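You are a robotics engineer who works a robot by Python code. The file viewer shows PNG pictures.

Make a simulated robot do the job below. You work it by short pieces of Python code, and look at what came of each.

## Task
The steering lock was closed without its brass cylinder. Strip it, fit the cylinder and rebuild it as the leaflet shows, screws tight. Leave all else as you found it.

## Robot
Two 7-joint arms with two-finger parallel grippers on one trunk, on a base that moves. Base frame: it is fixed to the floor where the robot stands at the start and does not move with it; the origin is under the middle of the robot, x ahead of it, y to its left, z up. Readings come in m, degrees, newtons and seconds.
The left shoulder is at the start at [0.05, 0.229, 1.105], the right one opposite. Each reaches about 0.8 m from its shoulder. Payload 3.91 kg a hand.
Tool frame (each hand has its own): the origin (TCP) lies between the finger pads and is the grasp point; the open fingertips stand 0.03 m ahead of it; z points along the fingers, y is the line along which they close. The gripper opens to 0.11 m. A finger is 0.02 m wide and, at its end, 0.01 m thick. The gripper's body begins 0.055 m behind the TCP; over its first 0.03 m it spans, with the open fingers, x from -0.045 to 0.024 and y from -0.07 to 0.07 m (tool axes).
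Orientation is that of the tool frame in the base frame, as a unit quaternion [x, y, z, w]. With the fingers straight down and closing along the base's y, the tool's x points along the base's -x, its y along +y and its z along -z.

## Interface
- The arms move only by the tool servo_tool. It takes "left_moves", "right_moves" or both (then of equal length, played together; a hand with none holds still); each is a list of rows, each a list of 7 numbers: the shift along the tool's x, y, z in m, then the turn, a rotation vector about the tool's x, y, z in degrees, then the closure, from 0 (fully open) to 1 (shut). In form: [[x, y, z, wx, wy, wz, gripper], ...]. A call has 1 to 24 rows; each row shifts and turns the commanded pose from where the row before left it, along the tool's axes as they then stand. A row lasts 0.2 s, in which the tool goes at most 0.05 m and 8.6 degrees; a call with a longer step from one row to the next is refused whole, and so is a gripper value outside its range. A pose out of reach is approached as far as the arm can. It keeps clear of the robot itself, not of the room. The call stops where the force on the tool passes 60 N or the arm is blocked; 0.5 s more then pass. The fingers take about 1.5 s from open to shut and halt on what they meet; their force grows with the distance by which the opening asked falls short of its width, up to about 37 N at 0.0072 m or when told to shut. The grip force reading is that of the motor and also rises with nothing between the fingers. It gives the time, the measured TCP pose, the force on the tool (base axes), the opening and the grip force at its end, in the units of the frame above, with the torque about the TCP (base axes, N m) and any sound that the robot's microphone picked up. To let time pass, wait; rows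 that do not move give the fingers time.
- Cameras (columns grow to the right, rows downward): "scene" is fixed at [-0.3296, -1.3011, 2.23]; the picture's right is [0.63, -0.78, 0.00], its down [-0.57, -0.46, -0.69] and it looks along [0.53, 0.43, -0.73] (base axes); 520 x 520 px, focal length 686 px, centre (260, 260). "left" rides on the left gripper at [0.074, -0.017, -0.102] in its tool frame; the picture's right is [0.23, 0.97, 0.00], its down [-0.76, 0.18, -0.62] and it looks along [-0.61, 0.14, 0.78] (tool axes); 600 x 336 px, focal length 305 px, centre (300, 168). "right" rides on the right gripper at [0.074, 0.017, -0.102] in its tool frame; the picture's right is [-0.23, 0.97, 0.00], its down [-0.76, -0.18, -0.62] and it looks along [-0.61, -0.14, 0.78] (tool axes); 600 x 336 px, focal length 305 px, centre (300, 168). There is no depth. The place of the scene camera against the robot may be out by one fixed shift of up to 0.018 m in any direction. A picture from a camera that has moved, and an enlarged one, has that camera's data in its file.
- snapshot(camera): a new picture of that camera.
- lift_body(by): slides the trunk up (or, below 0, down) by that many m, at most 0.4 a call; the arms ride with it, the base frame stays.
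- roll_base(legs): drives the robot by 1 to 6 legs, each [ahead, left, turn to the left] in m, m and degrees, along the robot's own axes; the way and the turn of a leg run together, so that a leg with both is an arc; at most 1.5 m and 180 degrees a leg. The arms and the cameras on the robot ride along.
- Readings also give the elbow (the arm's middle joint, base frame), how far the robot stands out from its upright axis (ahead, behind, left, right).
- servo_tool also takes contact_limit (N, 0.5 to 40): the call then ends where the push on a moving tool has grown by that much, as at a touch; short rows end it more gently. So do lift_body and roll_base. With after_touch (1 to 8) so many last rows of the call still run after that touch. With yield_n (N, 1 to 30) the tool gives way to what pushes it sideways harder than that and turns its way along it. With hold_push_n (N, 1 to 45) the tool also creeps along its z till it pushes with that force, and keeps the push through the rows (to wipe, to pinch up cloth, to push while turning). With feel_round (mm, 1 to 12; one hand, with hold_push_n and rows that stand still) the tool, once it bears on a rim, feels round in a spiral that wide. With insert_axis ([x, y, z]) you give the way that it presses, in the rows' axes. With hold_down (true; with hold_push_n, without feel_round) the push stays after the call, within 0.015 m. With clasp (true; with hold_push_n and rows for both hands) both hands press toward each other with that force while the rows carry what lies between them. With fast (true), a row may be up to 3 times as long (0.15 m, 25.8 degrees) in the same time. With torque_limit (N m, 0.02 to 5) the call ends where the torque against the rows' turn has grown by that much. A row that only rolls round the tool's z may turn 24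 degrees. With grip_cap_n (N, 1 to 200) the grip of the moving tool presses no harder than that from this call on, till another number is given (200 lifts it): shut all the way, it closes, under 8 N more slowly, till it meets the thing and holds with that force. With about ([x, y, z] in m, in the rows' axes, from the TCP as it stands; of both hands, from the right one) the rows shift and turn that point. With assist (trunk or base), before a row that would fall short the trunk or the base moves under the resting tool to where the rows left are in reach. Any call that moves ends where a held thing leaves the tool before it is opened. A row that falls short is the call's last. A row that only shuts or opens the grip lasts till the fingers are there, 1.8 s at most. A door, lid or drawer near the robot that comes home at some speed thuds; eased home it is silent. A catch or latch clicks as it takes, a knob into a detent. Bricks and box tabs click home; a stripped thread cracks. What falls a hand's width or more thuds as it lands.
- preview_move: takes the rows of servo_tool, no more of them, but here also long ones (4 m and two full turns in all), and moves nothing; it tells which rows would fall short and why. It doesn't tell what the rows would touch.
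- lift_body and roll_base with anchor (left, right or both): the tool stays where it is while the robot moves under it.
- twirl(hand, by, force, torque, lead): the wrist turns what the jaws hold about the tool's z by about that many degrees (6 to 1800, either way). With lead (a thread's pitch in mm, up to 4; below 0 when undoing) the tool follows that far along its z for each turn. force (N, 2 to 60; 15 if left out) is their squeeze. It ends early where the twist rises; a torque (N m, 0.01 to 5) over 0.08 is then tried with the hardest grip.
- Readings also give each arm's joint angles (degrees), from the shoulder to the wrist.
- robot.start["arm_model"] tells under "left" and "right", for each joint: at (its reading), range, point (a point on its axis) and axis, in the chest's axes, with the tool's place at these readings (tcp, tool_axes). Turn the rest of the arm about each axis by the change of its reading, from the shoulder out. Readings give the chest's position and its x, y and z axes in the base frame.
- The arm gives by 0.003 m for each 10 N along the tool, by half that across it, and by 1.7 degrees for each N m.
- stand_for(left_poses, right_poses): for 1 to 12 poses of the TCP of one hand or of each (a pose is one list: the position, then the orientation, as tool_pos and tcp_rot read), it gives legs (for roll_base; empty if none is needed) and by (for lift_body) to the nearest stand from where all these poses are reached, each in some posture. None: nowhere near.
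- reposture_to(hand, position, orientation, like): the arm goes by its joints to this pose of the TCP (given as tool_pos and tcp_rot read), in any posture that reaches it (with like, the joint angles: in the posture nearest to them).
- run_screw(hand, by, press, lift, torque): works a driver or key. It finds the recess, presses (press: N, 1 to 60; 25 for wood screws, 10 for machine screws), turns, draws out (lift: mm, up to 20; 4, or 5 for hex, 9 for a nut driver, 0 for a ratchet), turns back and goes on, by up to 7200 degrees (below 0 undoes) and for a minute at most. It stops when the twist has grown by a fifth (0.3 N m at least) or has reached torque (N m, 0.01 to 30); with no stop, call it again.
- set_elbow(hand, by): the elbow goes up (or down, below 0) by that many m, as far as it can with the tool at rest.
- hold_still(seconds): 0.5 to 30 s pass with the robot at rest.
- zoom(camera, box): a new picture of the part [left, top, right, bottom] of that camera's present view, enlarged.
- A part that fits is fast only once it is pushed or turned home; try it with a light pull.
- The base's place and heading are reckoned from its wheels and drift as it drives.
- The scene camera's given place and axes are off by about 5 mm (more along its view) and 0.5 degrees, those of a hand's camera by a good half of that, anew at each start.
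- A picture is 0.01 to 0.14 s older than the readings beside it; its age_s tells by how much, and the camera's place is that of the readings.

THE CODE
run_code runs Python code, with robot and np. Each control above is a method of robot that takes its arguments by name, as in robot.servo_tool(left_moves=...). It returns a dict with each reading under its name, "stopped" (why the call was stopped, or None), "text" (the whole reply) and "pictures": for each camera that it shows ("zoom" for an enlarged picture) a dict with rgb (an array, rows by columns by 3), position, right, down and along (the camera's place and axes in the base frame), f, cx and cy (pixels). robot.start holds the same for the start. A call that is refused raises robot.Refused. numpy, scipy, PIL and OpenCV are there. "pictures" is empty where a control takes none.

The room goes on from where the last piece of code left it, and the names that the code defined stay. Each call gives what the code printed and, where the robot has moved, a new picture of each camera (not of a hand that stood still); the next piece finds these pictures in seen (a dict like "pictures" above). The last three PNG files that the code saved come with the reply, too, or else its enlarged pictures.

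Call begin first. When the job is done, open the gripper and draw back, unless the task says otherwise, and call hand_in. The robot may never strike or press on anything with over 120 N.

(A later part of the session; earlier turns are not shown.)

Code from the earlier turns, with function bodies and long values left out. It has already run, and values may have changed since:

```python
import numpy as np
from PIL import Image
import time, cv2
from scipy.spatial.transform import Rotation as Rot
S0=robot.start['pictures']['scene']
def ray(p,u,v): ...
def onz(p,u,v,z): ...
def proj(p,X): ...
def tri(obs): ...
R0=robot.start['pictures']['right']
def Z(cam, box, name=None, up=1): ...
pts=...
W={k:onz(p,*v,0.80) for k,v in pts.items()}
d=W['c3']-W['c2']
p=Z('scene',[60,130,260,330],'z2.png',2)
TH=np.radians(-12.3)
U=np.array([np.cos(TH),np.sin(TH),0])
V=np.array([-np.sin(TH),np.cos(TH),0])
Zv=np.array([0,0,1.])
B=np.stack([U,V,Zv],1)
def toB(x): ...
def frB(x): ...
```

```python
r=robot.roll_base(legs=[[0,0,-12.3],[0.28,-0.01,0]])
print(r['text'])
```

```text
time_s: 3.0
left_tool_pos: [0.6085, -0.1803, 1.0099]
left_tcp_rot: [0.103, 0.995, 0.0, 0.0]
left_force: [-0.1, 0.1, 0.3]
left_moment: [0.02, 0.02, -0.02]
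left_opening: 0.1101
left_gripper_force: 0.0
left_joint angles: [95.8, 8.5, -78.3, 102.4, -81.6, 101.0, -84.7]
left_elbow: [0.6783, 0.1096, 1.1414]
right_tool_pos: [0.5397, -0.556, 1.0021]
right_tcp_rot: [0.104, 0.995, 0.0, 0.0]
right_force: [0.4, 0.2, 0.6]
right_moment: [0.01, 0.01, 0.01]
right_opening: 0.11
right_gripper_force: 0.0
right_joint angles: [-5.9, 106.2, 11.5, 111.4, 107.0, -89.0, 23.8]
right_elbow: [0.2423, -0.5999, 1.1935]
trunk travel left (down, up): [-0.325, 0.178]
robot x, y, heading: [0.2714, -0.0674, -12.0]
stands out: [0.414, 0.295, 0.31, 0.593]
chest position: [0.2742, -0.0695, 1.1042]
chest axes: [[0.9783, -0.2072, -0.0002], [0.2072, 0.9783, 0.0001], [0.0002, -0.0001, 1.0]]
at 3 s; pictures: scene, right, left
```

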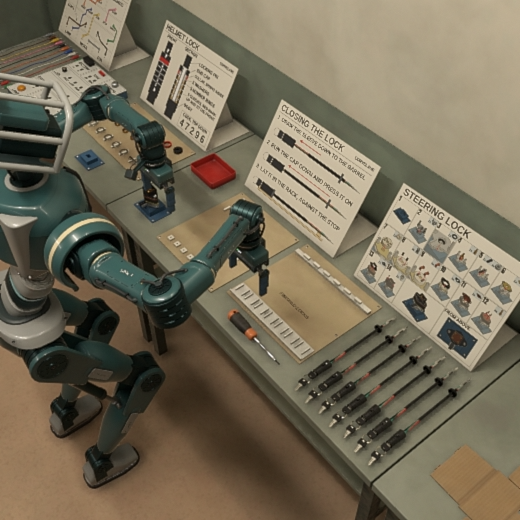

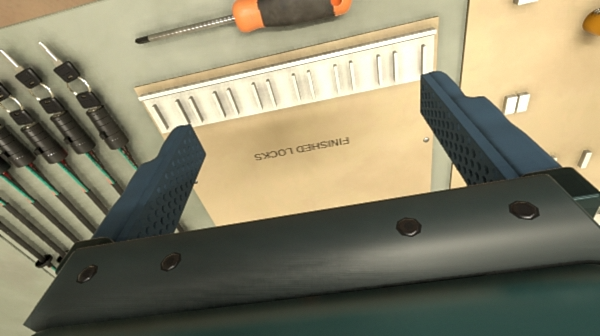

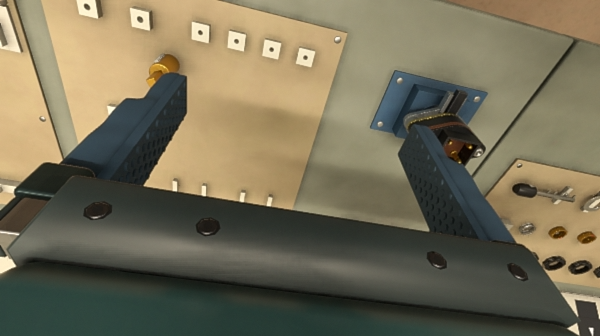

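```python
LAST={'r':r}
GRIP={'left':0.0,'right':0.0}
def upd(r):
    if 'left_tool_pos' in r: LAST['r']=r
    return r
def pose(h,r=None):
    r=r or LAST['r']
    return toB(r[h+'_tool_pos']), B.T@Rot.from_quat(r[h+'_tcp_rot']).as_matrix()
def Rz(a): return Rot.from_euler('z',a,degrees=True).as_matrix()
def Rx(a): return Rot.from_euler('x',a,degrees=True).as_matrix()
def Ry(a): return Rot.from_euler('y',a,degrees=True).as_matrix()
D0=np.diag([-1.,1,-1])
def Rd(yaw=0,pitch=0,roll=0): return Rz(yaw)@D0@Ry(pitch)@Rx(roll)
def mkrows(p0,R0,p1,R1,g,step=0.03,astep=7.5,n=None):
    p0=np.array(p0,float);p1=np.array(p1,float)
    rv=Rot.from_matrix(R0.T@R1).as_rotvec(degrees=True)
    if n is None: n=max(1,int(np.ceil(np.linalg.norm(p1-p0)/step-1e-9)),int(np.ceil(np.linalg.norm(rv)/astep-1e-9)))
    rows=[];Rc=R0
    for i in range(n):
        rows.append([float(x) for x in list(Rc.T@(p1-p0)/n)+list(rv/n)+[g]])
        Rc=Rc@Rot.from_rotvec(rv/n,degrees=True).as_matrix()
    return rows
def st(h,r=None):
    r=r or LAST['r'];p,R=pose(h,r)
    M=R@D0
    e=Rot.from_matrix(M).as_euler('ZYX',degrees=True)
    return f"{h} p={np.round(p*1000,1)} ypr={np.round(e,1)} F={np.round(toB(r[h+'_force']),1)} M={np.round(toB(r[h+'_moment']),2)} open={r[h+'_opening']*1000:.1f} gf={r[h+'_gripper_force']} stop={r.get('stopped')}"
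def extra(r):
    keys=('time_s','left_','right_','trunk travel','robot x','stands out','chest ')
    return ' | '.join(l for l in r['text'].split('\n') if l and not l.startswith(keys))
def servo(h,rows,**kw):
    for i in range(0,len(rows),24):
        r=upd(robot.servo_tool(**{h+'_moves':rows[i:i+24]},**kw))
        e=extra(r)
        if e: print('  >',e)
        if r['stopped']: break
    return r
def move(h,p1=None,R1=None,g=None,step=0.03,astep=7.5,show=True,**kw):
    p0,R0=pose(h)
    if p1 is None: p1=p0
    if R1 is None: R1=R0
    if g is not None: GRIP[h]=g
    r=servo(h,mkrows(p0,R0,p1,R1,GRIP[h],step,astep),**kw)
    if show: print(st(h))
    return r
def prev(h,p1,R1):
    p0,R0=pose(h)
    r=robot.preview_move(**{h+'_moves':mkrows(p0,R0,p1,R1,GRIP[h],0.1,20)})
    print(r['text'])
def camB(p):
    q=dict(p)
    for k in ('position','right','down','along'): q[k]=toB(p[k])
    return q
print(st('left'));print(st('right'))
r=move('left',[0.68,0.079,0.975],Rd(0))
print(r['text'])
print(r['pictures'].keys())
```

```text
left p=[ 632.9  -46.5 1009.9] ypr=[0.5 0.  0. ] F=[-0.1  0.1  0.3] M=[ 0.02  0.02 -0.02] open=110.1 gf=0.0 stop=None
right p=[ 645.8 -428.3 1002.1] ypr=[0.4 0.  0. ] F=[0.3 0.3 0.6] M=[0.01 0.01 0.01] open=110.0 gf=0.0 stop=None
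  > left joints allow a turn about the tool's z of: [70.0, -270.0]
left p=[681.2  80.6 975.3] ypr=[-0.2  0.1 -0.2] F=[ 0.6 -0.6 -0.2] M=[ 0.01  0.02 -0.02] open=110.1 gf=0.1 stop=None
time_s: 4.5
left_tool_pos: [0.6827, -0.0664, 0.9753]
left_tcp_rot: [0.109, 0.994, -0.002, -0.001]
left_force: [0.5, -0.7, -0.2]
left_moment: [0.01, 0.02, -0.02]
left_opening: 0.1101
left_gripper_force: 0.1
left_joint angles: [93.2, 31.9, -82.4, 110.5, -84.1, 97.5, -101.3]
left_elbow: [0.6726, 0.2315, 1.1227]
right_tool_pos: [0.5401, -0.556, 1.0023]
right_tcp_rot: [0.104, 0.995, 0.0, 0.0]
right_force: [0.3, 0.3, -0.3]
right_moment: [-0.01, 0.0, -0.01]
right_opening: 0.11
right_gripper_force: 0.1
right_joint angles: [-5.9, 106.2, 11.6, 111.4, 107.0, -89.0, 23.7]
right_elbow: [0.2402, -0.5977, 1.1927]
left joints allow a turn about the tool's z of: [70.0, -270.0]
trunk travel left (down, up): [-0.325, 0.178]
robot x, y, heading: [0.2719, -0.0675, -12.0]
stands out: [0.443, 0.295, 0.436, 0.593]
chest position: [0.2745, -0.0695, 1.1039]
chest axes: [[0.9783, -0.2073, 0.0], [0.2073, 0.9783, 0.0], [-0.0001, 0.0, 1.0]]
dict_keys([])
at 4 s; pictures: scene, left
```

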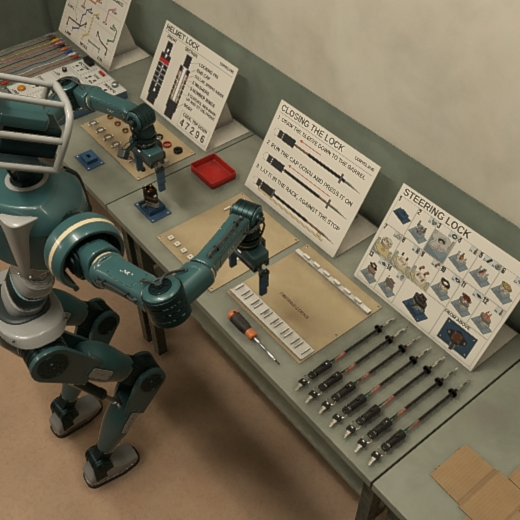

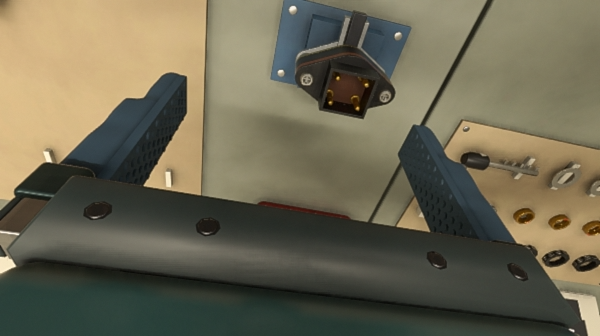

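```python
PICS={}
def ZB(cam,box,name=None,up=1,key=None):
    r = upd(robot.zoom(camera=cam, box=[int(round(b)) for b in box]))
    p = camB(r['pictures']['zoom'])
    im=Image.fromarray(p['rgb'])
    if up!=1:
        im=im.resize((int(im.width*up),int(im.height*up)),Image.LANCZOS)
        p['rgb']=np.array(im); p['f']=p['f']*up; p['cx']=p['cx']*up; p['cy']=p['cy']*up
    p['cam']=cam
    if cam!='scene': p['tp'],p['tR']=pose(cam)
    if name: im.save(name)
    if key: PICS[key]=p
    return p
p=ZB('left',[220,0,450,129],'z1.png',2,'L1')
print({k:v for k,v in p.items() if k!='rgb'})
r2=robot.snapshot(camera='left'); print(r2.keys(), r2['text'])
```

```text
{'position': array([0.6076, 0.0643, 1.0764]), 'right': array([-0.2239,  0.9746, -0.0035]), 'down': array([0.7622, 0.1773, 0.6226]), 'along': array([ 0.6074,  0.1367, -0.7825]), 'f': 1589.4, 'cx': 417.6, 'cy': 875.2, 'age_s': 0.036, 'cam': 'left', 'tp': array([0.6812, 0.0806, 0.9753]), 'tR': array([[-1.    ,  0.0038, -0.0016],
       [ 0.0038,  1.    , -0.0042],
       [ 0.0016, -0.0042, -1.    ]])}
dict_keys(['stopped', 'text', 'taken', 'pictures']) taken
at 4 s; pictures: z1.png
```

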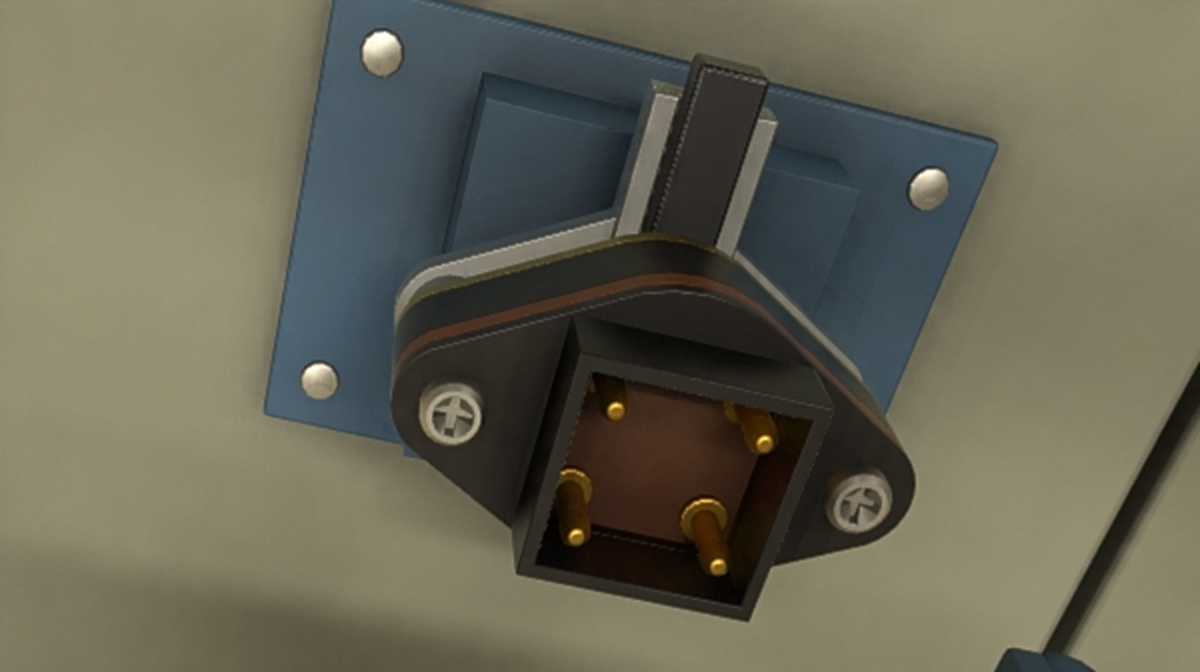

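```python
r=move('left',[0.66,0.085,0.95],Rd(-60,0))
p=ZB('left',[150,0,450,168],'z1.png',2,'L2')
r=move('left',[0.66,0.09,0.94],Rd(0,-25))
p=ZB('left',[150,50,450,218],'z2.png',2,'L3')
```

```text
> left joints allow a turn about the tool's z of: [10.0, -330.0]
left p=[658.9  83.3 950.1] ypr=[-60.2   0.3   0.2] F=[-0.6  0.1 -0.7] M=[ 0.02 -0.02 -0.03] open=110.1 gf=0.1 stop=None
  > left joints allow a turn about the tool's z of: [90.0, -270.0]
left p=[660.7  90.5 938.7] ypr=[  0.6 -25.1  -0.1] F=[ 0.1 -0.4  0. ] M=[-0.02 -0.06  0.  ] open=110.1 gf=0.1 stop=None
at 9 s; pictures: scene, left, z1.png, z2.png
```

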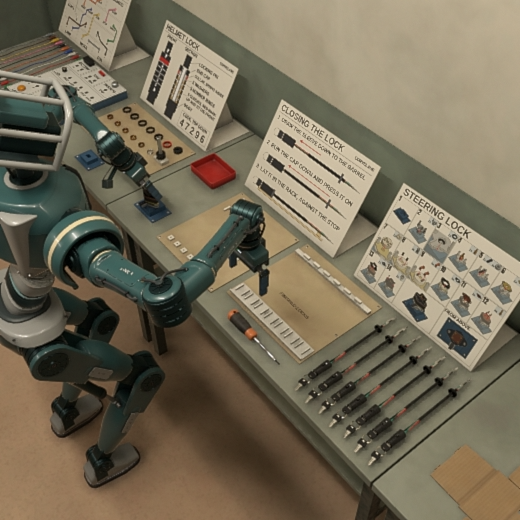

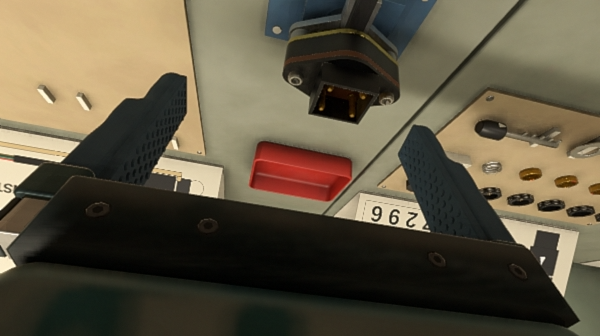

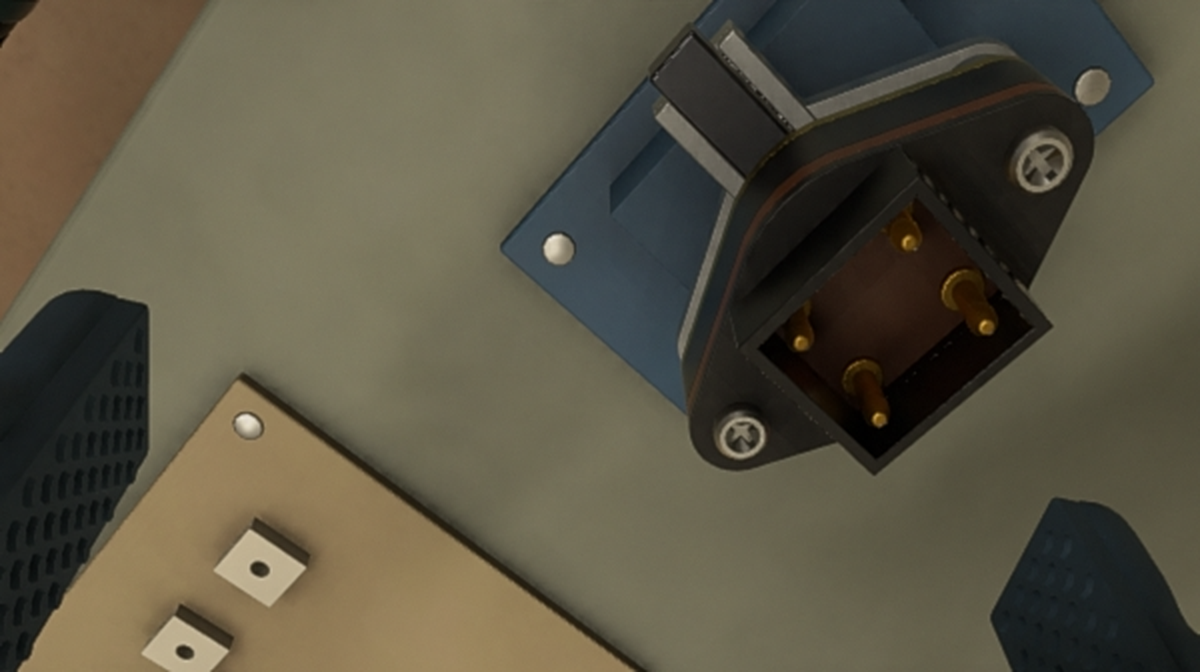

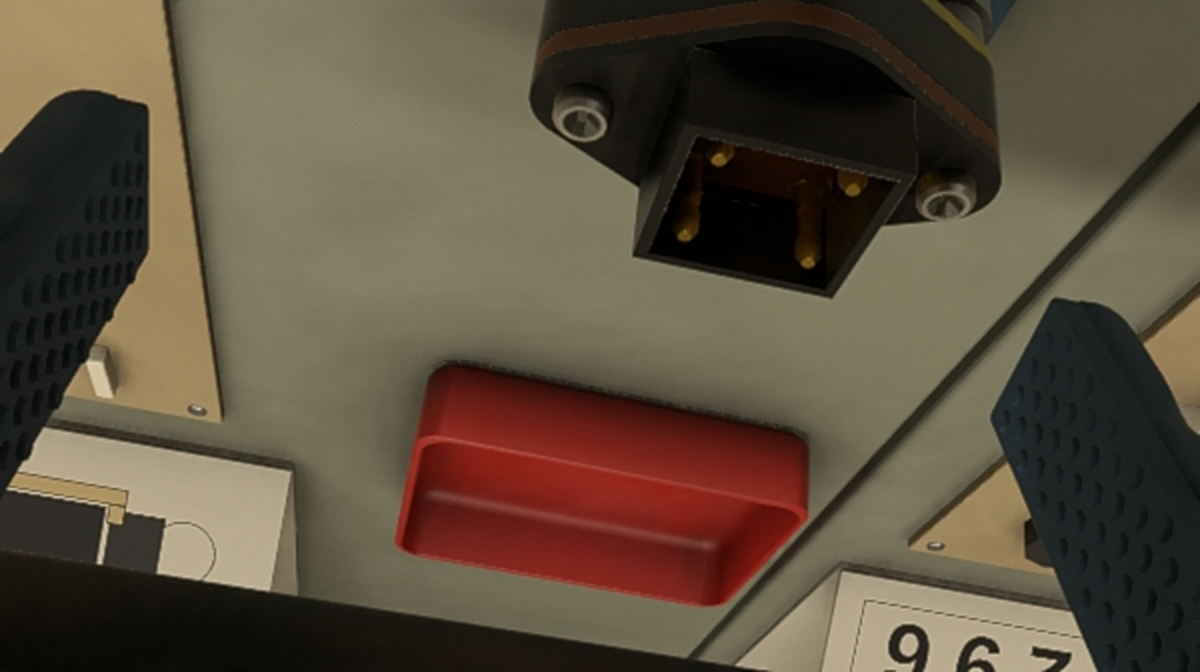

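```python
OBS={
'L1':dict(cnR=(577,352),cnL=(833,411),cfL=(749,620),cfR=(517,572),sR=(452,415),sL=(861,504),pnR=(616,410),pnL=(764,443),pfL=(718,567),pfR=(576,537),FnR=(382,53),FnL=(929,189),FfR=(320,380)),
'L2':dict(cnR=(741,347),cnL=(920,179),cfL=(1052,326),cfR=(875,473),sR=(741,436),sL=(1043,164),pnR=(802,343),pnL=(909,242),pfL=(987,326),pfR=(879,419),FnR=(558,249),FfL=(1092,87),MnL=(248,425),h4=(260,568),h3=(185,651)),
'L3':dict(cnR=(690,126),cnL=(917,175),cfL=(833,297),cfR=(633,255),sR=(581,121),sL=(945,203),pnR=(720,156),pnL=(852,186),pfL=(808,261),pfR=(685,233))}
names=sorted({n for o in OBS.values() for n in o})
LM={}
for n in names:
    ob=[(PICS[k],*OBS[k][n]) for k in OBS if n in OBS[k]]
    if len(ob)>1:
        X,res=tri(ob);LM[n]=X;print(n,X*1000,res*1000)
for n,k in (('FnL','L1'),('FfR','L1'),('FfL','L2'),('MnL','L2'),('h4','L2'),('h3','L2')):
    LM[n]=onz(PICS[k],*OBS[k][n],LM['FnR'][2]);print(n,LM[n]*1000)
```

```text
FnR [661.9711  70.0674 805.0853] [0.7 0.7]
cfL [704.5518 132.6148 882.9364] [0.8 1.2 0.4]
cfR [704.8233  99.5385 882.8261] [0.9 1.1 0.3]
cnL [673.8354 132.4067 882.9424] [0.8 1.3 0.6]
cnR [673.8579  99.3902 883.2341] [1.  1.  0.7]
pfL [698.2999 126.0207 881.8619] [0.8 1.1 0.4]
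pfR [698.3934 105.9423 881.7904] [0.8 1.2 0.5]
pnL [680.3673 125.8451 881.3803] [0.8 1.1 0.4]
pnR [680.4316 105.9196 881.573 ] [0.8 1.3 0.5]
sL [689.2666 145.0019 872.212 ] [0.9 1.2 0.3]
sR [689.189   86.7513 872.8164] [0.8 1.1 0.4]
FnL [660.8324 160.6756 805.0853]
FfR [714.2744  70.3362 805.0853]
FfL [715.865  161.5364 805.0853]
MnL [638.4132  -6.4581 805.0853]
h4 [661.6588 -36.9916 805.0853]
h3 [661.787  -71.5111 805.0853]
at 9 s; pictures: none, as the robot has not moved
```

```python
CAM0={}
# nominal mounts from a picture
for h in ('left','right'):
    s=camB(robot.snapshot(camera=h)['pictures'][h]);tp,tR=pose(h)
    Rc=np.stack([s['right'],s['down'],s['along']],1)
    CAM0[h]=(tR.T@(s['position']-tp), tR.T@Rc)
    print(h,CAM0[h][0]*1000);print(CAM0[h][1].T, s['f'])
p=PICS['L1'];print(p['tR'].T@(p['position']-p['tp'])*1000, p['tR'].T@p['along'])
p=PICS['L2'];print(p['tR'].T@(p['position']-p['tp'])*1000, p['tR'].T@p['along'])
def ortho(M):
    u_,s_,vt=np.linalg.svd(M);return u_@vt
CAM={h:(CAM0[h][0].copy(),ortho(CAM0[h][1])) for h in CAM0}
def campose(h,tp=None,tR=None):
    if tp is None: tp,tR=pose(h)
    c,Rc=CAM[h];M=tR@Rc
    return dict(position=tp+tR@c,right=M[:,0],down=M[:,1],along=M[:,2],f=305.1,cx=300.,cy=168.)
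def fix(p):
    if p['cam']=='scene': return p
    q=dict(p);c=campose(p['cam'],p['tp'],p['tR'])
    for k in ('position','right','down','along'): q[k]=c[k]
    return q
def look(h,X,w=100,name=None,up=2,key=None):
    uv=proj(campose(h),X);hh=w*0.56
    x0=min(max(uv[0]-w/2,0),600-w);y0=min(max(uv[1]-hh/2,0),336-hh)
    p=fix(ZB(h,[x0,y0,x0+w,y0+hh],name,up))
    if key: PICS[key]=p
    return p
t=time.time()
r=move('left',[0.67,0.05,0.99],Rd(0,0))
print(time.time()-t);t=time.time()
p=look('left',LM['FnR'],100,'z1.png',1)
print(time.time()-t)
p=look('left',LM['h4'],100,'z2.png',1)
p=look('left',LM['MnL'],100,'z3.png',1)
```

```text
left [  73.5187  -16.9933 -102.3059]
[[ 0.2264  0.974   0.0023]
 [-0.7614  0.1785 -0.6232]
 [-0.6076  0.1394  0.7819]] 305.1
right [  73.8681   16.788  -103.3   ]
[[-0.2288  0.9735 -0.0003]
 [-0.7624 -0.1794 -0.6217]
 [-0.6054 -0.1421  0.7832]] 305.1
[  73.624   -16.9372 -100.9157] [-0.6081  0.1423  0.781 ]
[  73.4187  -15.9634 -102.9814] [-0.6076  0.1449  0.7809]
  > left joints allow a turn about the tool's z of: [70.0, -270.0]
left p=[669.4  49.1 991.3] ypr=[-0.3  0.1 -0.1] F=[-0.6 -0.1 -0.7] M=[-0.02  0.01  0.01] open=110.1 gf=0.0 stop=None
0.6910600662231445
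0.812772274017334
at 10 s; pictures: scene, left, z1.png, z2.png, z3.png
```

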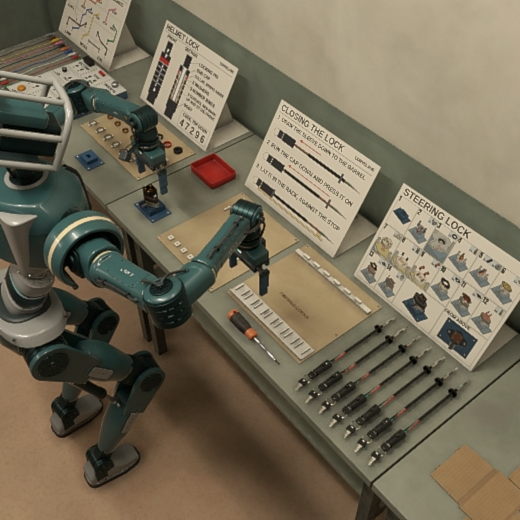

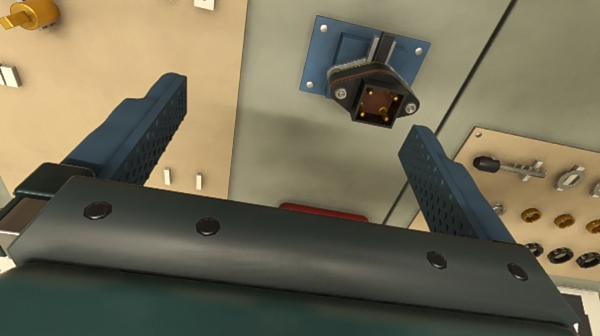

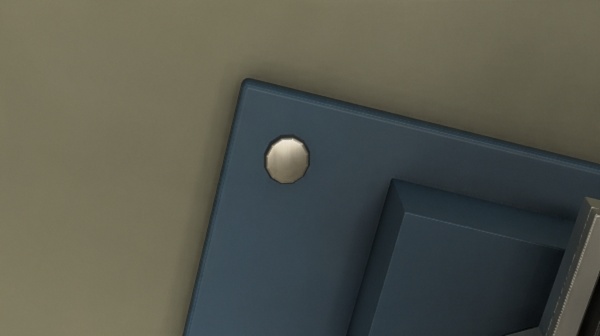

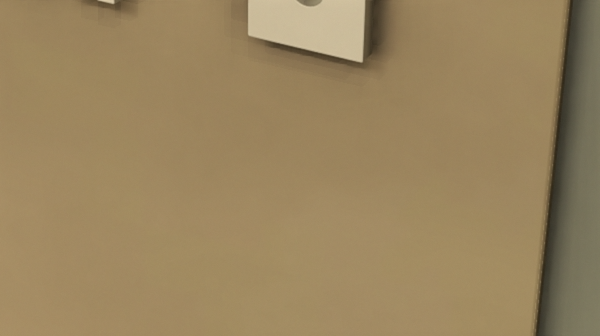

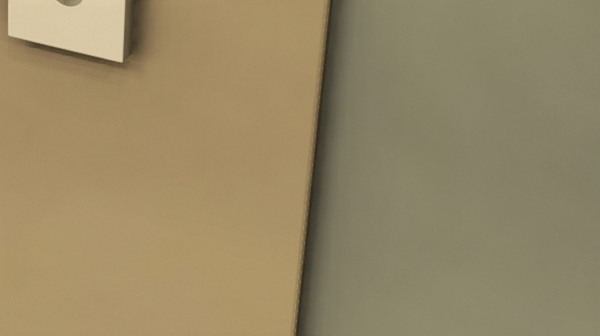

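```python
from scipy import ndimage as ndi
def blob(p,X,kind,diam):
    rgb=cv2.GaussianBlur(p['rgb'].astype(np.float32),(0,0),1.0)
    uv=proj(p,X);dist=(X-p['position'])@p['along'];rad=p['f']*diam/2/dist
    H,Wd=rgb.shape[:2]
    yy,xx=np.mgrid[:H,:Wd];near=(xx-uv[0])**2+(yy-uv[1])**2<(rad*3.2)**2
    if near.sum()<50: return None
    if kind=='F':
        q=(rgb[...,2]-rgb[...,0])/(rgb.sum(2)/3+10)
        m=q<0.2
    else:
        g=rgb[...,2];wl=np.percentile(g[near],85);m=g<0.72*wl
    m=ndi.binary_opening(m,iterations=1)
    lab,n=ndi.label(m);best=None
    for i,sl in enumerate(ndi.find_objects(lab),1):
        if sl[0].start==0 or sl[1].start==0 or sl[0].stop==H or sl[1].stop==Wd: continue
        mm=ndi.binary_fill_holes(lab[sl]==i);a=mm.sum()
        if not 0.35<a/(np.pi*rad**2)<1.9: continue
        ys,xs=np.nonzero(mm);c=np.array([xs.mean()+sl[1].start+.5,ys.mean()+sl[0].start+.5])
        ev=np.linalg.eigvalsh(np.cov(xs,ys));fill=a/(4*np.pi*np.sqrt(ev.prod()))
        d=np.linalg.norm(c-uv)
        if fill>0.985 and ev[0]/ev[1]>0.2 and d<rad*2.5+0.002*p['f']/dist and (best is None or d<best[0]): best=(d,c,2*2*np.sqrt(ev[1])*dist/p['f'])
    return best
KIND={'FnR':('F',0.006),'FnL':('F',0.006),'FfR':('F',0.006),'FfL':('F',0.006),'h4':('h',0.003),'h3':('h',0.003)}
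LM['h4'][2]=0.808;LM['h3'][2]=0.808
VIEWS=[]
def survey(h,names=None,store=True,w=100):
    c=campose(h);tp,tR=pose(h);v=dict(h=h,tp=tp,tR=tR,obs={},j=LAST['r'][h+'_joint angles'])
    for n in (names or KIND):
        X=LM[n]
        if (X-c['position'])@c['along']<0.03: continue
        uv=proj(c,X)
        if not(6<uv[0]<594 and 5<uv[1]<230): continue
        x0=min(max(uv[0]-w/2,0),600-w);y0=min(max(uv[1]-w*.28,0),336-w*.56)
        p0=ZB(h,[x0,y0,x0+w,y0+w*.56]);p=fix(p0)
        v['cp']=p0['position'];v['cR']=ortho(np.stack([p0['right'],p0['down'],p0['along']],1))
        b=blob(p,X,*KIND[n])
        if b: v['obs'][n]=np.array([(b[1][0]-p['cx'])/p['f'],(b[1][1]-p['cy'])/p['f']]); v.setdefault('d',{})[n]=round(b[2]*1000,2)
    if store and v['obs']: VIEWS.append(v)
    return v
print(survey('left').get('d'))
for P,Rr in [([0.70,0.08,0.96],Rd(0,0)),([0.72,0.03,1.0],Rd(0,10)),([0.69,0.03,0.97],Rd(-55,0)),([0.69,0.06,0.97],Rd(45,0)),([0.66,0.04,0.96],Rd(0,-20)),([0.69,0.10,0.99],Rd(90,5)),([0.73,0.09,0.98],Rd(140,5)),([0.71,0.13,0.97],Rd(60,20))]:
    r=move('left',P,Rr); print(survey('left').get('d'))
```

```text
{'FnR': np.float64(7.73), 'FnL': np.float64(7.9), 'FfR': np.float64(7.0)}
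  > left joints allow a turn about the tool's z of: [60.0, -280.0]
left p=[700.5  82.1 959.5] ypr=[0.1 0.2 0.1] F=[-0.4  0.  -0.7] M=[0.02 0.01 0.01] open=110.1 gf=0.0 stop=None
{'FnL': np.float64(7.92), 'FfR': np.float64(7.2)}
  > left joints allow a turn about the tool's z of: [60.0, -310.0]
left p=[720.2  29.6 999.7] ypr=[0.1 9.7 0.2] F=[0.2 0.6 0.9] M=[-0.04  0.    0.01] open=110.1 gf=0.1 stop=None
{'FnR': np.float64(8.05), 'FnL': np.float64(7.92), 'FfR': np.float64(7.47)}
  > left joints allow a turn about the tool's z of: [10.0, -330.0]
left p=[690.   30.7 968.8] ypr=[-55.4  -0.3  -0.2] F=[-0.7  0.9 -1.3] M=[-0.02 -0.04  0.01] open=110.1 gf=0.2 stop=None
{'FfR': np.float64(7.51)}
  > left joints allow a turn about the tool's z of: [110.0, -230.0]
left p=[689.7  59.4 970.8] ypr=[45.4  0.1  0.1] F=[ 0.1  0.  -0.4] M=[0.   0.   0.01] open=110.1 gf=0.0 stop=None
{'FnR': np.float64(7.59), 'FnL': np.float64(7.28), 'FfR': np.float64(7.04)}
  > left joints allow a turn about the tool's z of: [90.0, -260.0]
left p=[660.3  40.  961.4] ypr=[ -0.2 -20.4  -0.1] F=[ 1.  -0.1  0.9] M=[0.02 0.01 0.02] open=110.1 gf=0.1 stop=None
{'FnL': np.float64(8.51), 'FfR': np.float64(7.03)}
  > left joints allow a turn about the tool's z of: [150.0, -190.0]
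left p=[689.8  99.8 988.9] ypr=[90.4  5.   0.2] F=[0.1 0.6 0.4] M=[-0.01  0.02 -0.05] open=110.1 gf=0.0 stop=None
{'FfR': np.float64(7.93), 'FfL': np.float64(7.51)}
  > left joints allow a turn about the tool's z of: [200.0, -140.0]
left p=[730.2  90.5 980.4] ypr=[139.5   4.9   0. ] F=[-0.8  0.4  0.9] M=[ 0.    0.   -0.01] open=110.1 gf=0.0 stop=None
None
  > left joints allow a turn about the tool's z of: [110.0, -240.0]
left p=[710.  129.4 970.2] ypr=[59.9 20.1 -0.2] F=[-0.1 -0.7  0.5] M=[-0.03 -0.05 -0.03] open=110.1 gf=0.1 stop=None
{'FnL': np.float64(7.68), 'FfR': np.float64(8.01), 'FfL': np.float64(7.3)}
at 27 s; pictures: scene, left, 078_zoom.png, 079_zoom.png, 080_zoom.png
```

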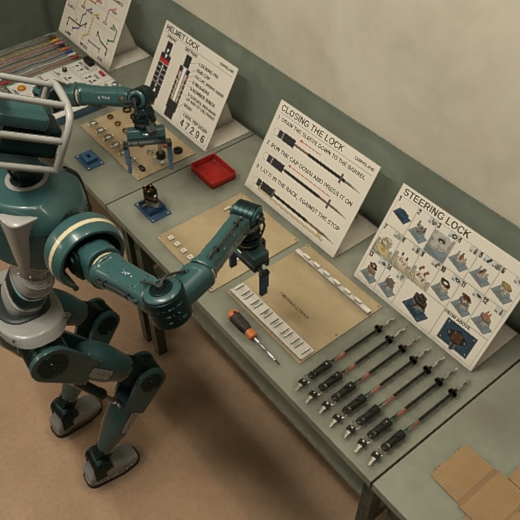

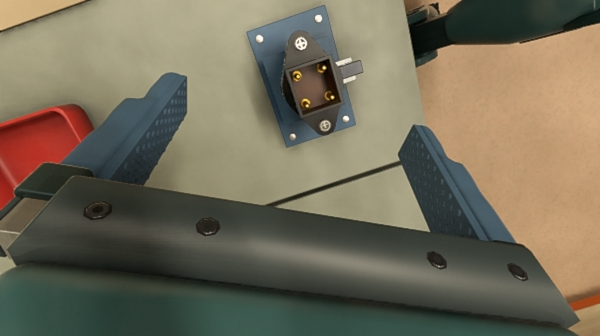

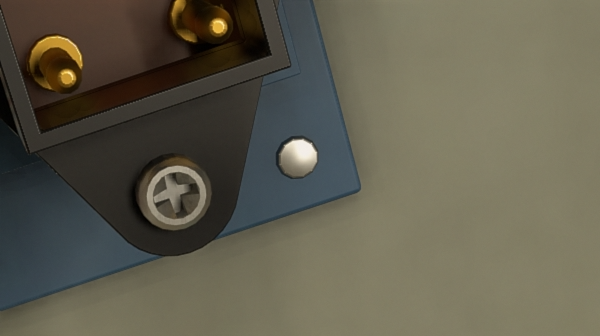

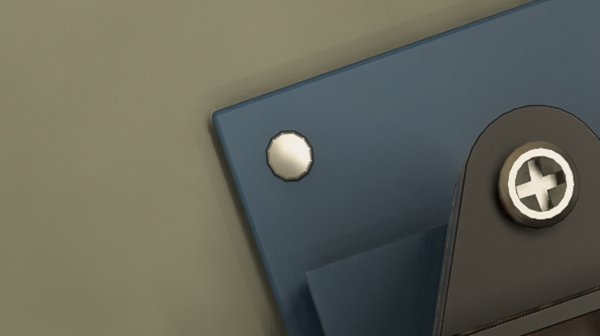

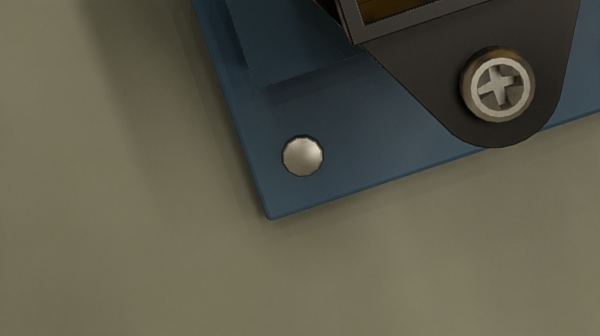

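```python
from scipy.optimize import least_squares
for n in KIND:
    if n[0]=='F': KIND[n]=('F',0.007)
NOM={'left':(np.array([0.074,-0.017,-0.102]),CAM['left'][1].copy()),'right':(np.array([0.074,0.017,-0.102]),CAM['right'][1].copy())}
def meanmount(h):
    vs=[v for v in VIEWS if v['h']==h]
    c=np.array([v['tR'].T@(v['cp']-v['tp']) for v in vs]);Rs=Rot.from_matrix([v['tR'].T@v['cR'] for v in vs])
    m=Rs.mean()
    return c.mean(0),m.as_matrix(),c.std(0)*1000,(m.inv()*Rs).as_rotvec(degrees=True).std(0)
print(meanmount('left'))
def bundle(mode,hands=('left',),pose_sig=None,verbose=True):
    vs=[v for v in VIEWS if v['h'] in hands]
    ns=sorted({n for v in vs for n in v['obs'] if sum(n in w['obs'] for w in vs)>1})
    mm={h:meanmount(h)[:2] for h in hands}
    def tcp(v):
        c,Rc=mm[v['h']];R2=v['cR']@Rc.T;p2=v['cp']-R2@c
        if mode=='tcp': return v['tp'],v['tR']
        if mode=='cam': return p2,R2
        return (v['tp']+p2)/2,ortho(v['tR']+R2)
    T=[tcp(v) for v in vs];nh=len(hands)
    def unpack(x):
        cam={h:(mm[h][0]+x[6*i:6*i+3]*1e-3,mm[h][1]@Rot.from_rotvec(x[6*i+3:6*i+6],degrees=True).as_matrix()) for i,h in enumerate(hands)}
        L={n:LM[n]+x[6*nh+3*i:6*nh+3*i+3]*1e-3 for i,n in enumerate(ns)}
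        return cam,L,x[6*nh+3*len(ns):].reshape(-1,6)
    def f(x,raw=False):
        cam,L,dp=unpack(x);out=[]
        for i,(v,(tp,tR)) in enumerate(zip(vs,T)):
            if pose_sig: tp=tp+dp[i,:3]*1e-3;tR=Rot.from_rotvec(dp[i,3:],degrees=True).as_matrix()@tR
            c,Rc=cam[v['h']];M=tR@Rc;o=tp+tR@c
            for n,uv in v['obs'].items():
                if n in L:
                    q=M.T@(L[n]-o);out+=list((q[:2]/q[2]-uv)*q[2]*1000)
        out=np.array(out)
        if raw: return out
        pr=list(x[:6*nh]/np.tile([3,3,3,.4,.4,.4],nh))
        if pose_sig: pr+=list((dp/np.repeat(pose_sig,3)).ravel())
        return np.r_[out/(0.1 if pose_sig else 0.4),pr]
    x0=np.zeros(6*nh+3*len(ns)+(6*len(vs) if pose_sig else 0))
    s=least_squares(f,x0,loss='soft_l1',f_scale=2)
    cam,L,dp=unpack(s.x);res=f(s.x,True)
    if verbose:
        print(mode,'rms',res.std().round(3),'max',abs(res).max().round(2),'mount',s.x[:6*nh].round(2))
        if pose_sig: print('pose corr std',dp.std(0))
    return cam,L,s
for m in ('tcp','cam','avg'):
    cam,L,s=bundle(m); print({n:(L[n]*1000).round(1) for n in L})
```

```text
(array([ 0.0732, -0.0173, -0.1022]), array([[ 0.2269, -0.7618, -0.6067],
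       [ 0.9739,  0.1773,  0.1417],
       [-0.0004, -0.6231,  0.7822]]), array([0.7   , 0.8998, 0.837 ]), array([0.1007, 0.0524, 0.0448]))
tcp rms 0.526 max 1.75 mount [ 0.05 -0.57 -2.91  0.09 -0.04 -0.23]
{'FfL': array([715.1, 160.3, 805.4]), 'FfR': array([715.5,  68.9, 804.4]), 'FnL': array([661. , 160.4, 803.8]), 'FnR': array([661.3,  68. , 805.6])}
cam rms 0.531 max 1.56 mount [-2.65 -0.95 -5.33  0.62 -0.08  0.34]
{'FfL': array([716.2, 160. , 806.5]), 'FfR': array([716.1,  69. , 804.2]), 'FnL': array([662.2, 161.9, 804. ]), 'FnR': array([662.3,  70. , 802.2])}
avg rms 0.42 max 1.7 mount [-1.14 -0.66 -4.1   0.34 -0.08  0.04]
{'FfL': array([715.6, 160.1, 806. ]), 'FfR': array([715.8,  68.9, 804.2]), 'FnL': array([661.5, 161.1, 804. ]), 'FnR': array([661.8,  69. , 803.8])}
at 27 s; pictures: none, as the robot has not moved
```

```python
cam,L,s=bundle('avg'); CAM['left']=cam['left']; LM.update(L)
r=move('left',[0.62,0.30,1.03],Rd(0,0))
r=move('right',[0.70,-0.13,0.97],Rd(0,10))
p=fix(ZB('right',[100,0,500,224],'z1.png',2,'R1'))
```

```text
avg rms 0.42 max 1.7 mount [-1.14 -0.66 -4.1   0.34 -0.08  0.04]
  > left joints allow a turn about the tool's z of: [40.0, -300.0]
left p=[ 619.6  299.3 1032.1] ypr=[ 0.3  0.1 -0. ] F=[0.  0.  0.2] M=[0.01 0.01 0.  ] open=110.1 gf=0.1 stop=None
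  > right hand out of reach, approached as far as the arm can: row 11 (row 11: joint 1, 2 at its end (1 is at the shoulder); short by 0.003 m and 0.0 degrees) | right joints allow a turn about the tool's z of: [110.0, -230.0]
right p=[ 698.1 -133.7  969.4] ypr=[ 0.2  9.8 -0. ] F=[-0.6  0.1  0.7] M=[-0.01 -0.05 -0.01] open=110.0 gf=0.0 stop=None
at 32 s; pictures: scene, right, left, z1.png
```

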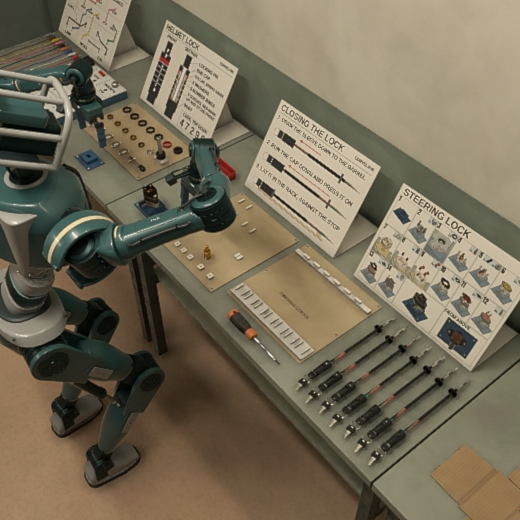

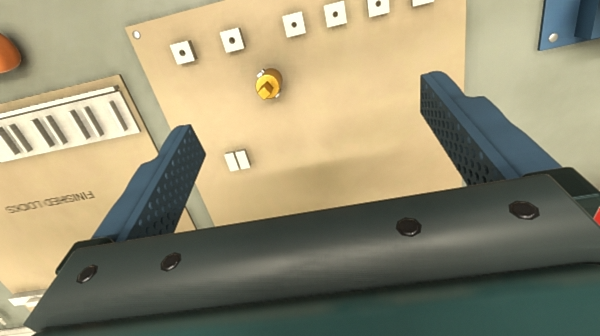

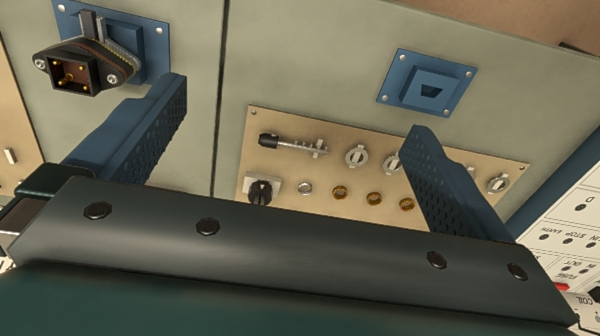

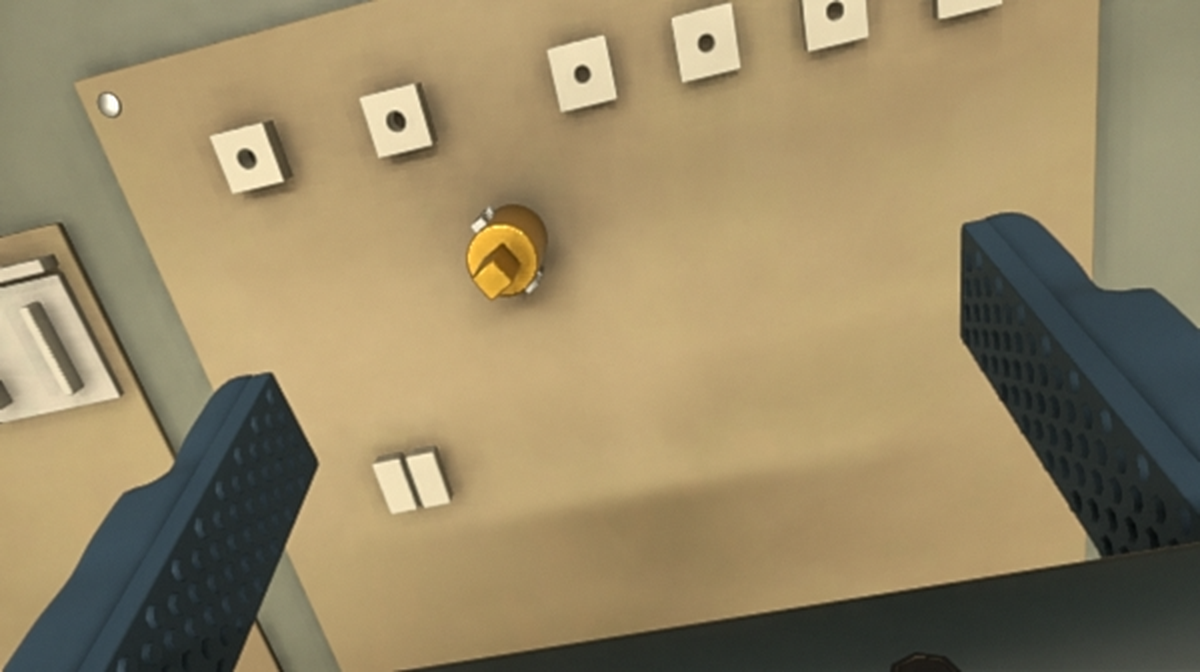

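```python
AM=robot.start['arm_model']
def fk(h,q,full=False):
    m=AM[h];Rm=np.eye(3);t=np.zeros(3);pts=[]
    for a,pt,q0,qi in zip(m['axis'],m['point'],m['at'],q):
        a=np.array(a)/np.linalg.norm(a);pt=np.array(pt)
        pts.append(Rm@pt+t)
        Ri=Rot.from_rotvec(a*(qi-q0),degrees=True).as_matrix()
        t=Rm@(pt-Ri@pt)+t;Rm=Rm@Ri
    r=LAST['r'];C=np.array(r['chest axes']).T;
    if abs(C[1,0]+0.207)>0.1: C=C.T
    cp=np.array(r['chest position'])
    P=toB(cp+C@(Rm@np.array(m['tcp'])+t));RR=B.T@C@Rm@np.array(m['tool_axes']).T
    if full: return P,RR,[toB(cp+C@x) for x in pts]
    return P,RR
for h in ('left','right'):
    print(LAST['r'][h+'_joint angles'],fk(h,LAST['r'][h+'_joint angles'])[0],pose(h)[0])
def iks(h,P,Rr,n=30,seed=0):
    rg=np.array(AM[h]['range']);rs=np.random.RandomState(seed);out=[]
    mid=rg.mean(1);half=(rg[:,1]-rg[:,0])/2
    def f(q):
        p,R_=fk(h,q);return np.r_[(p-P)*1000,Rot.from_matrix(R_.T@Rr).as_rotvec(degrees=True)*3,((q-mid)/half)**3*0.5]
    for i in range(n):
        s=least_squares(f,mid+half*rs.uniform(-.8,.8,7),bounds=(rg[:,0],rg[:,1]),max_nfev=60)
        if np.linalg.norm(s.fun[:6])<1 and not any(abs(s.x-o).max()<15 for o in out): out.append(s.x)
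    return out
for yaw in (0,90,-90):
    print('yaw',yaw)
    for q in iks('right',np.array([0.689,0.116,0.90]),Rd(yaw),14): print(q.round(0),fk('right',q,True)[2][3])
```

```text
[92.3, 73.9, -69.6, 124.8, -76.0, 108.2, -126.6] [0.6199 0.2994 1.0314] [0.6198 0.2989 1.0319]
[-65.9, 147.1, 67.5, 102.5, 117.0, -82.0, 62.3] [ 0.6993 -0.1328  0.9707] [ 0.6981 -0.1337  0.9694]
yaw 0
[ 94.  -7. -99.  77. -84.  81. -96.] [ 0.6386 -0.1774  1.1324]
[  76.   -8.  -78.   77.   74. -100.   83.] [ 0.6313 -0.1757  1.0452]
yaw 90
[  75.   -8.  -77.   77. -108.  101.  172.] [ 0.629  -0.1739  1.0375]
[  75.   -8.  -77.   77.   72. -101.   -8.] [ 0.6296 -0.1743  1.0391]
yaw -90
[ 93.  -7. -98.  77. -85.  83.  -6.] [ 0.6391 -0.1782  1.127 ]
[  75.   -8.  -77.   77.   72. -101.  172.] [ 0.629  -0.1739  1.0374]
at 32 s; pictures: none, as the robot has not moved
```

```python
def quatB(Rr): return [float(x) for x in Rot.from_matrix(B@Rr).as_quat()]
def lst(x): return [float(v) for v in x]
r=move('right',[0.66,-0.25,1.04],Rd(0,0))
sol=iks('right',np.array([0.66,-0.20,1.04]),Rd(20),20)
for q in sol: print(q.round(0),fk('right',q,True)[2][3])
print(LAST['r']['right_joint angles'])
```

```text
> right joints allow a turn about the tool's z of: [130.0, -230.0]
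right p=[ 661.2 -249.7 1040.5] ypr=[-0.2  0.   0.1] F=[ 0.7 -0.9  1.3] M=[-0.06  0.01  0.  ] open=110.0 gf=0.0 stop=None
[ 118.   51.  -98.  117.  -68.   94. -134.] [ 0.5216 -0.4654  1.2009]
[-40. 135.  55. 117. 122. -80.  39.] [ 0.4912 -0.445   1.2736]
[ -39.  135.   54.  117.  -58.   79. -142.] [ 0.4896 -0.4431  1.2774]
[118.  51. -98. 117. 112. -94.  46.] [ 0.5218 -0.4654  1.2005]
[-43.8, 124.0, 59.8, 117.4, 116.0, -87.8, 54.8]
at 33 s; pictures: scene, right
```

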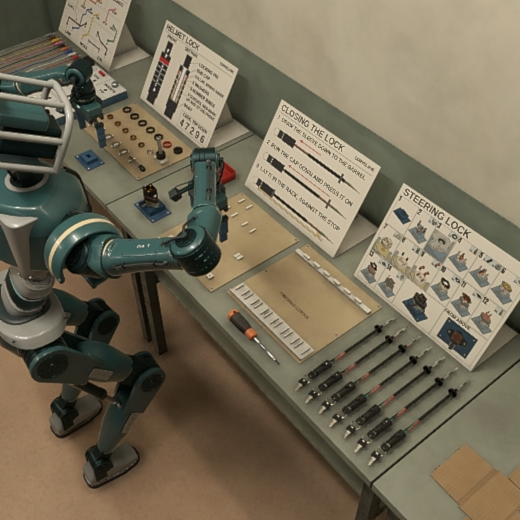

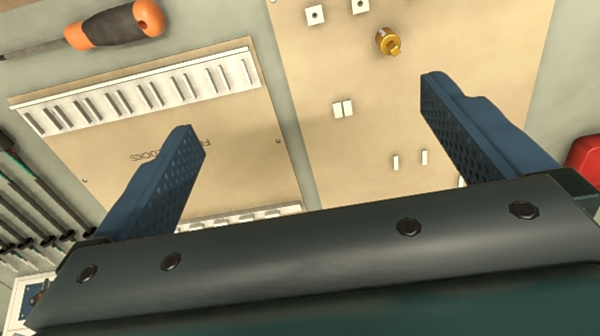

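```python
q0=np.array(LAST['r']['right_joint angles']);q1=np.array([118,51,-98,117,112,-94,46.])
for t in np.linspace(0,1,7):
    P,RR,pts=fk('right',q0+(q1-q0)*t,True);print(P,pts[3])
try:
    r=upd(robot.reposture_to(hand='right',position=lst(frB([0.66,-0.20,1.04])),orientation=quatB(Rd(20)),like=lst(q1)))
    print(extra(r),st('right'),r['right_joint angles'])
except robot.Refused as e: print('refused',e)
```

```text
[ 0.6611 -0.2496  1.0405] [ 0.4725 -0.4842  1.2326]
[ 0.6469 -0.3431  1.0559] [ 0.3878 -0.521   1.2195]
[ 0.6303 -0.3772  1.0384] [ 0.3456 -0.5428  1.1613]
[ 0.6365 -0.3483  1.0147] [ 0.3628 -0.547   1.0996]
[ 0.6524 -0.2815  1.0111] [ 0.4246 -0.5335  1.0764]
[ 0.6585 -0.2187  1.0235] [ 0.4921 -0.5049  1.1132]
[ 0.661  -0.1984  1.0413] [ 0.5223 -0.4651  1.2004]
 right p=[ 661.5 -199.2 1039.8] ypr=[19.8  0.2  0.1] F=[-0.4 -0.1  0. ] M=[-0.02  0.02  0.  ] open=110.0 gf=0.0 stop=None [114.2, 51.3, -94.2, 117.2, 110.5, -96.2, 47.0]
at 39 s; pictures: scene, right
```

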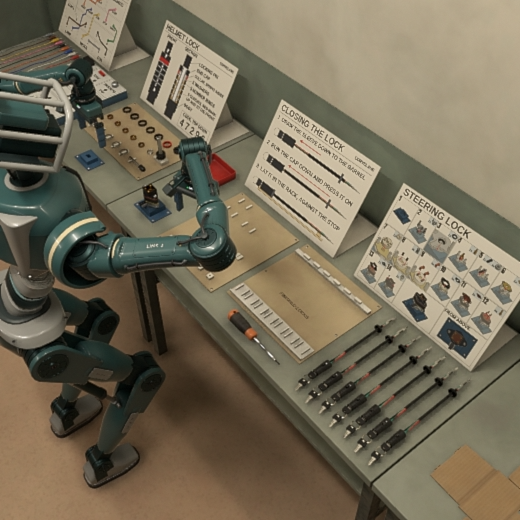

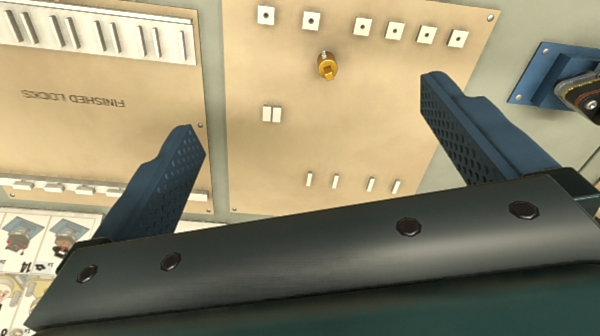

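```python
p=PICS['R1']
for n,uv,z in (('s1',(247,158),.812),('s2',(396,121),.812),('h1',(582,74),.808),('h2',(706,43),.808),('h3',(835,11),.808)):
    LM[n]=onz(p,*uv,z);KIND[n]=('h',0.0044);print(n,LM[n])
LM['h4']=2*LM['h3']-LM['h2'];KIND['h4']=('h',0.0044)
def extra(r):
    keys=('time_s','left_','right_','trunk travel','robot x','stands out','chest ','left joints allow','right joints allow')
    return ' | '.join(l for l in r['text'].split('\n') if l and not l.startswith(keys))
def sv(h,**k):
    v=survey(h,**k);print('   ',{k:float(x) for k,x in v.get('d',{}).items()});return v
sv('right')
for P,Rr in [([0.67,-0.16,0.93],Rd(20,0)),([0.66,-0.16,0.92],Rd(90,0)),([0.66,-0.12,0.92],Rd(90,-25)),([0.66,-0.05,0.95],Rd(150,0)),([0.66,-0.05,0.93],Rd(90,20))]:
    r=move('right',P,Rr); sv('right'); print(r['right_joint angles'])
```

```text
s1 [ 0.6583 -0.2323  0.812 ]
s2 [ 0.6584 -0.1872  0.812 ]
h1 [ 0.6585 -0.1342  0.808 ]
h2 [ 0.6585 -0.0999  0.808 ]
h3 [ 0.6586 -0.0656  0.808 ]
    {'FnR': 8.94, 'FfR': 8.38, 'h4': 5.68, 'h3': 5.57, 's1': 6.38, 's2': 6.24, 'h1': 5.26, 'h2': 5.43}
right p=[ 669.3 -160.   930.5] ypr=[20.3 -0.2 -0.2] F=[-0.5  0.3 -1.1] M=[ 0.01 -0.04  0.03] open=110.0 gf=0.0 stop=None
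    {'FfR': 8.41, 'h4': 5.7, 'h3': 5.49, 's1': 6.68, 's2': 6.23, 'h1': 5.06, 'h2': 5.28}
[103.4, 44.7, -102.0, 119.1, 96.9, -83.3, 53.1]
right p=[ 660.7 -160.7  919.9] ypr=[89.8 -0.3 -0.1] F=[-0.  -0.3  0.3] M=[-0.02 -0.02  0.  ] open=110.0 gf=0.0 stop=None
    {'h4': 4.81, 'h3': 4.83, 'h1': 4.83, 'h2': 4.8}
[99.1, 45.8, -100.4, 121.2, 93.5, -83.2, -14.9]
right p=[ 657.5 -120.8  920.7] ypr=[ 89.9 -24.8   0.2] F=[-0.3 -0.2  0.2] M=[-0.    0.02  0.  ] open=110.0 gf=0.0 stop=None
    {'FnR': 7.0, 'FfR': 6.94, 'h4': 4.88, 'h3': 4.87, 'h2': 4.88}
[90.0, 53.6, -93.7, 122.9, 97.5, -63.8, -22.7]
right p=[660.8 -50.8 949.1] ypr=[150.    0.2  -0.3] F=[ 0.3 -0.3 -0.7] M=[0.01 0.   0.04] open=110.0 gf=0.1 stop=None
    {'FnR': 7.24, 'FfR': 7.68, 'h4': 4.93, 'h3': 5.19}
[99.9, 24.9, -95.0, 111.5, 97.7, -85.7, -63.8]
right p=[659.1 -48.1 931. ] ypr=[90.2 20.2  0.2] F=[ 0.1 -0.2  0.2] M=[-0.01 -0.    0.02] open=110.0 gf=0.0 stop=None
    {'h4': 4.91, 'h3': 5.02, 'h2': 5.27}
[103.8, 10.7, -104.7, 102.5, 100.8, -95.7, -1.1]
at 49 s; pictures: scene, right, 130_zoom.png, 131_zoom.png, 132_zoom.png
```

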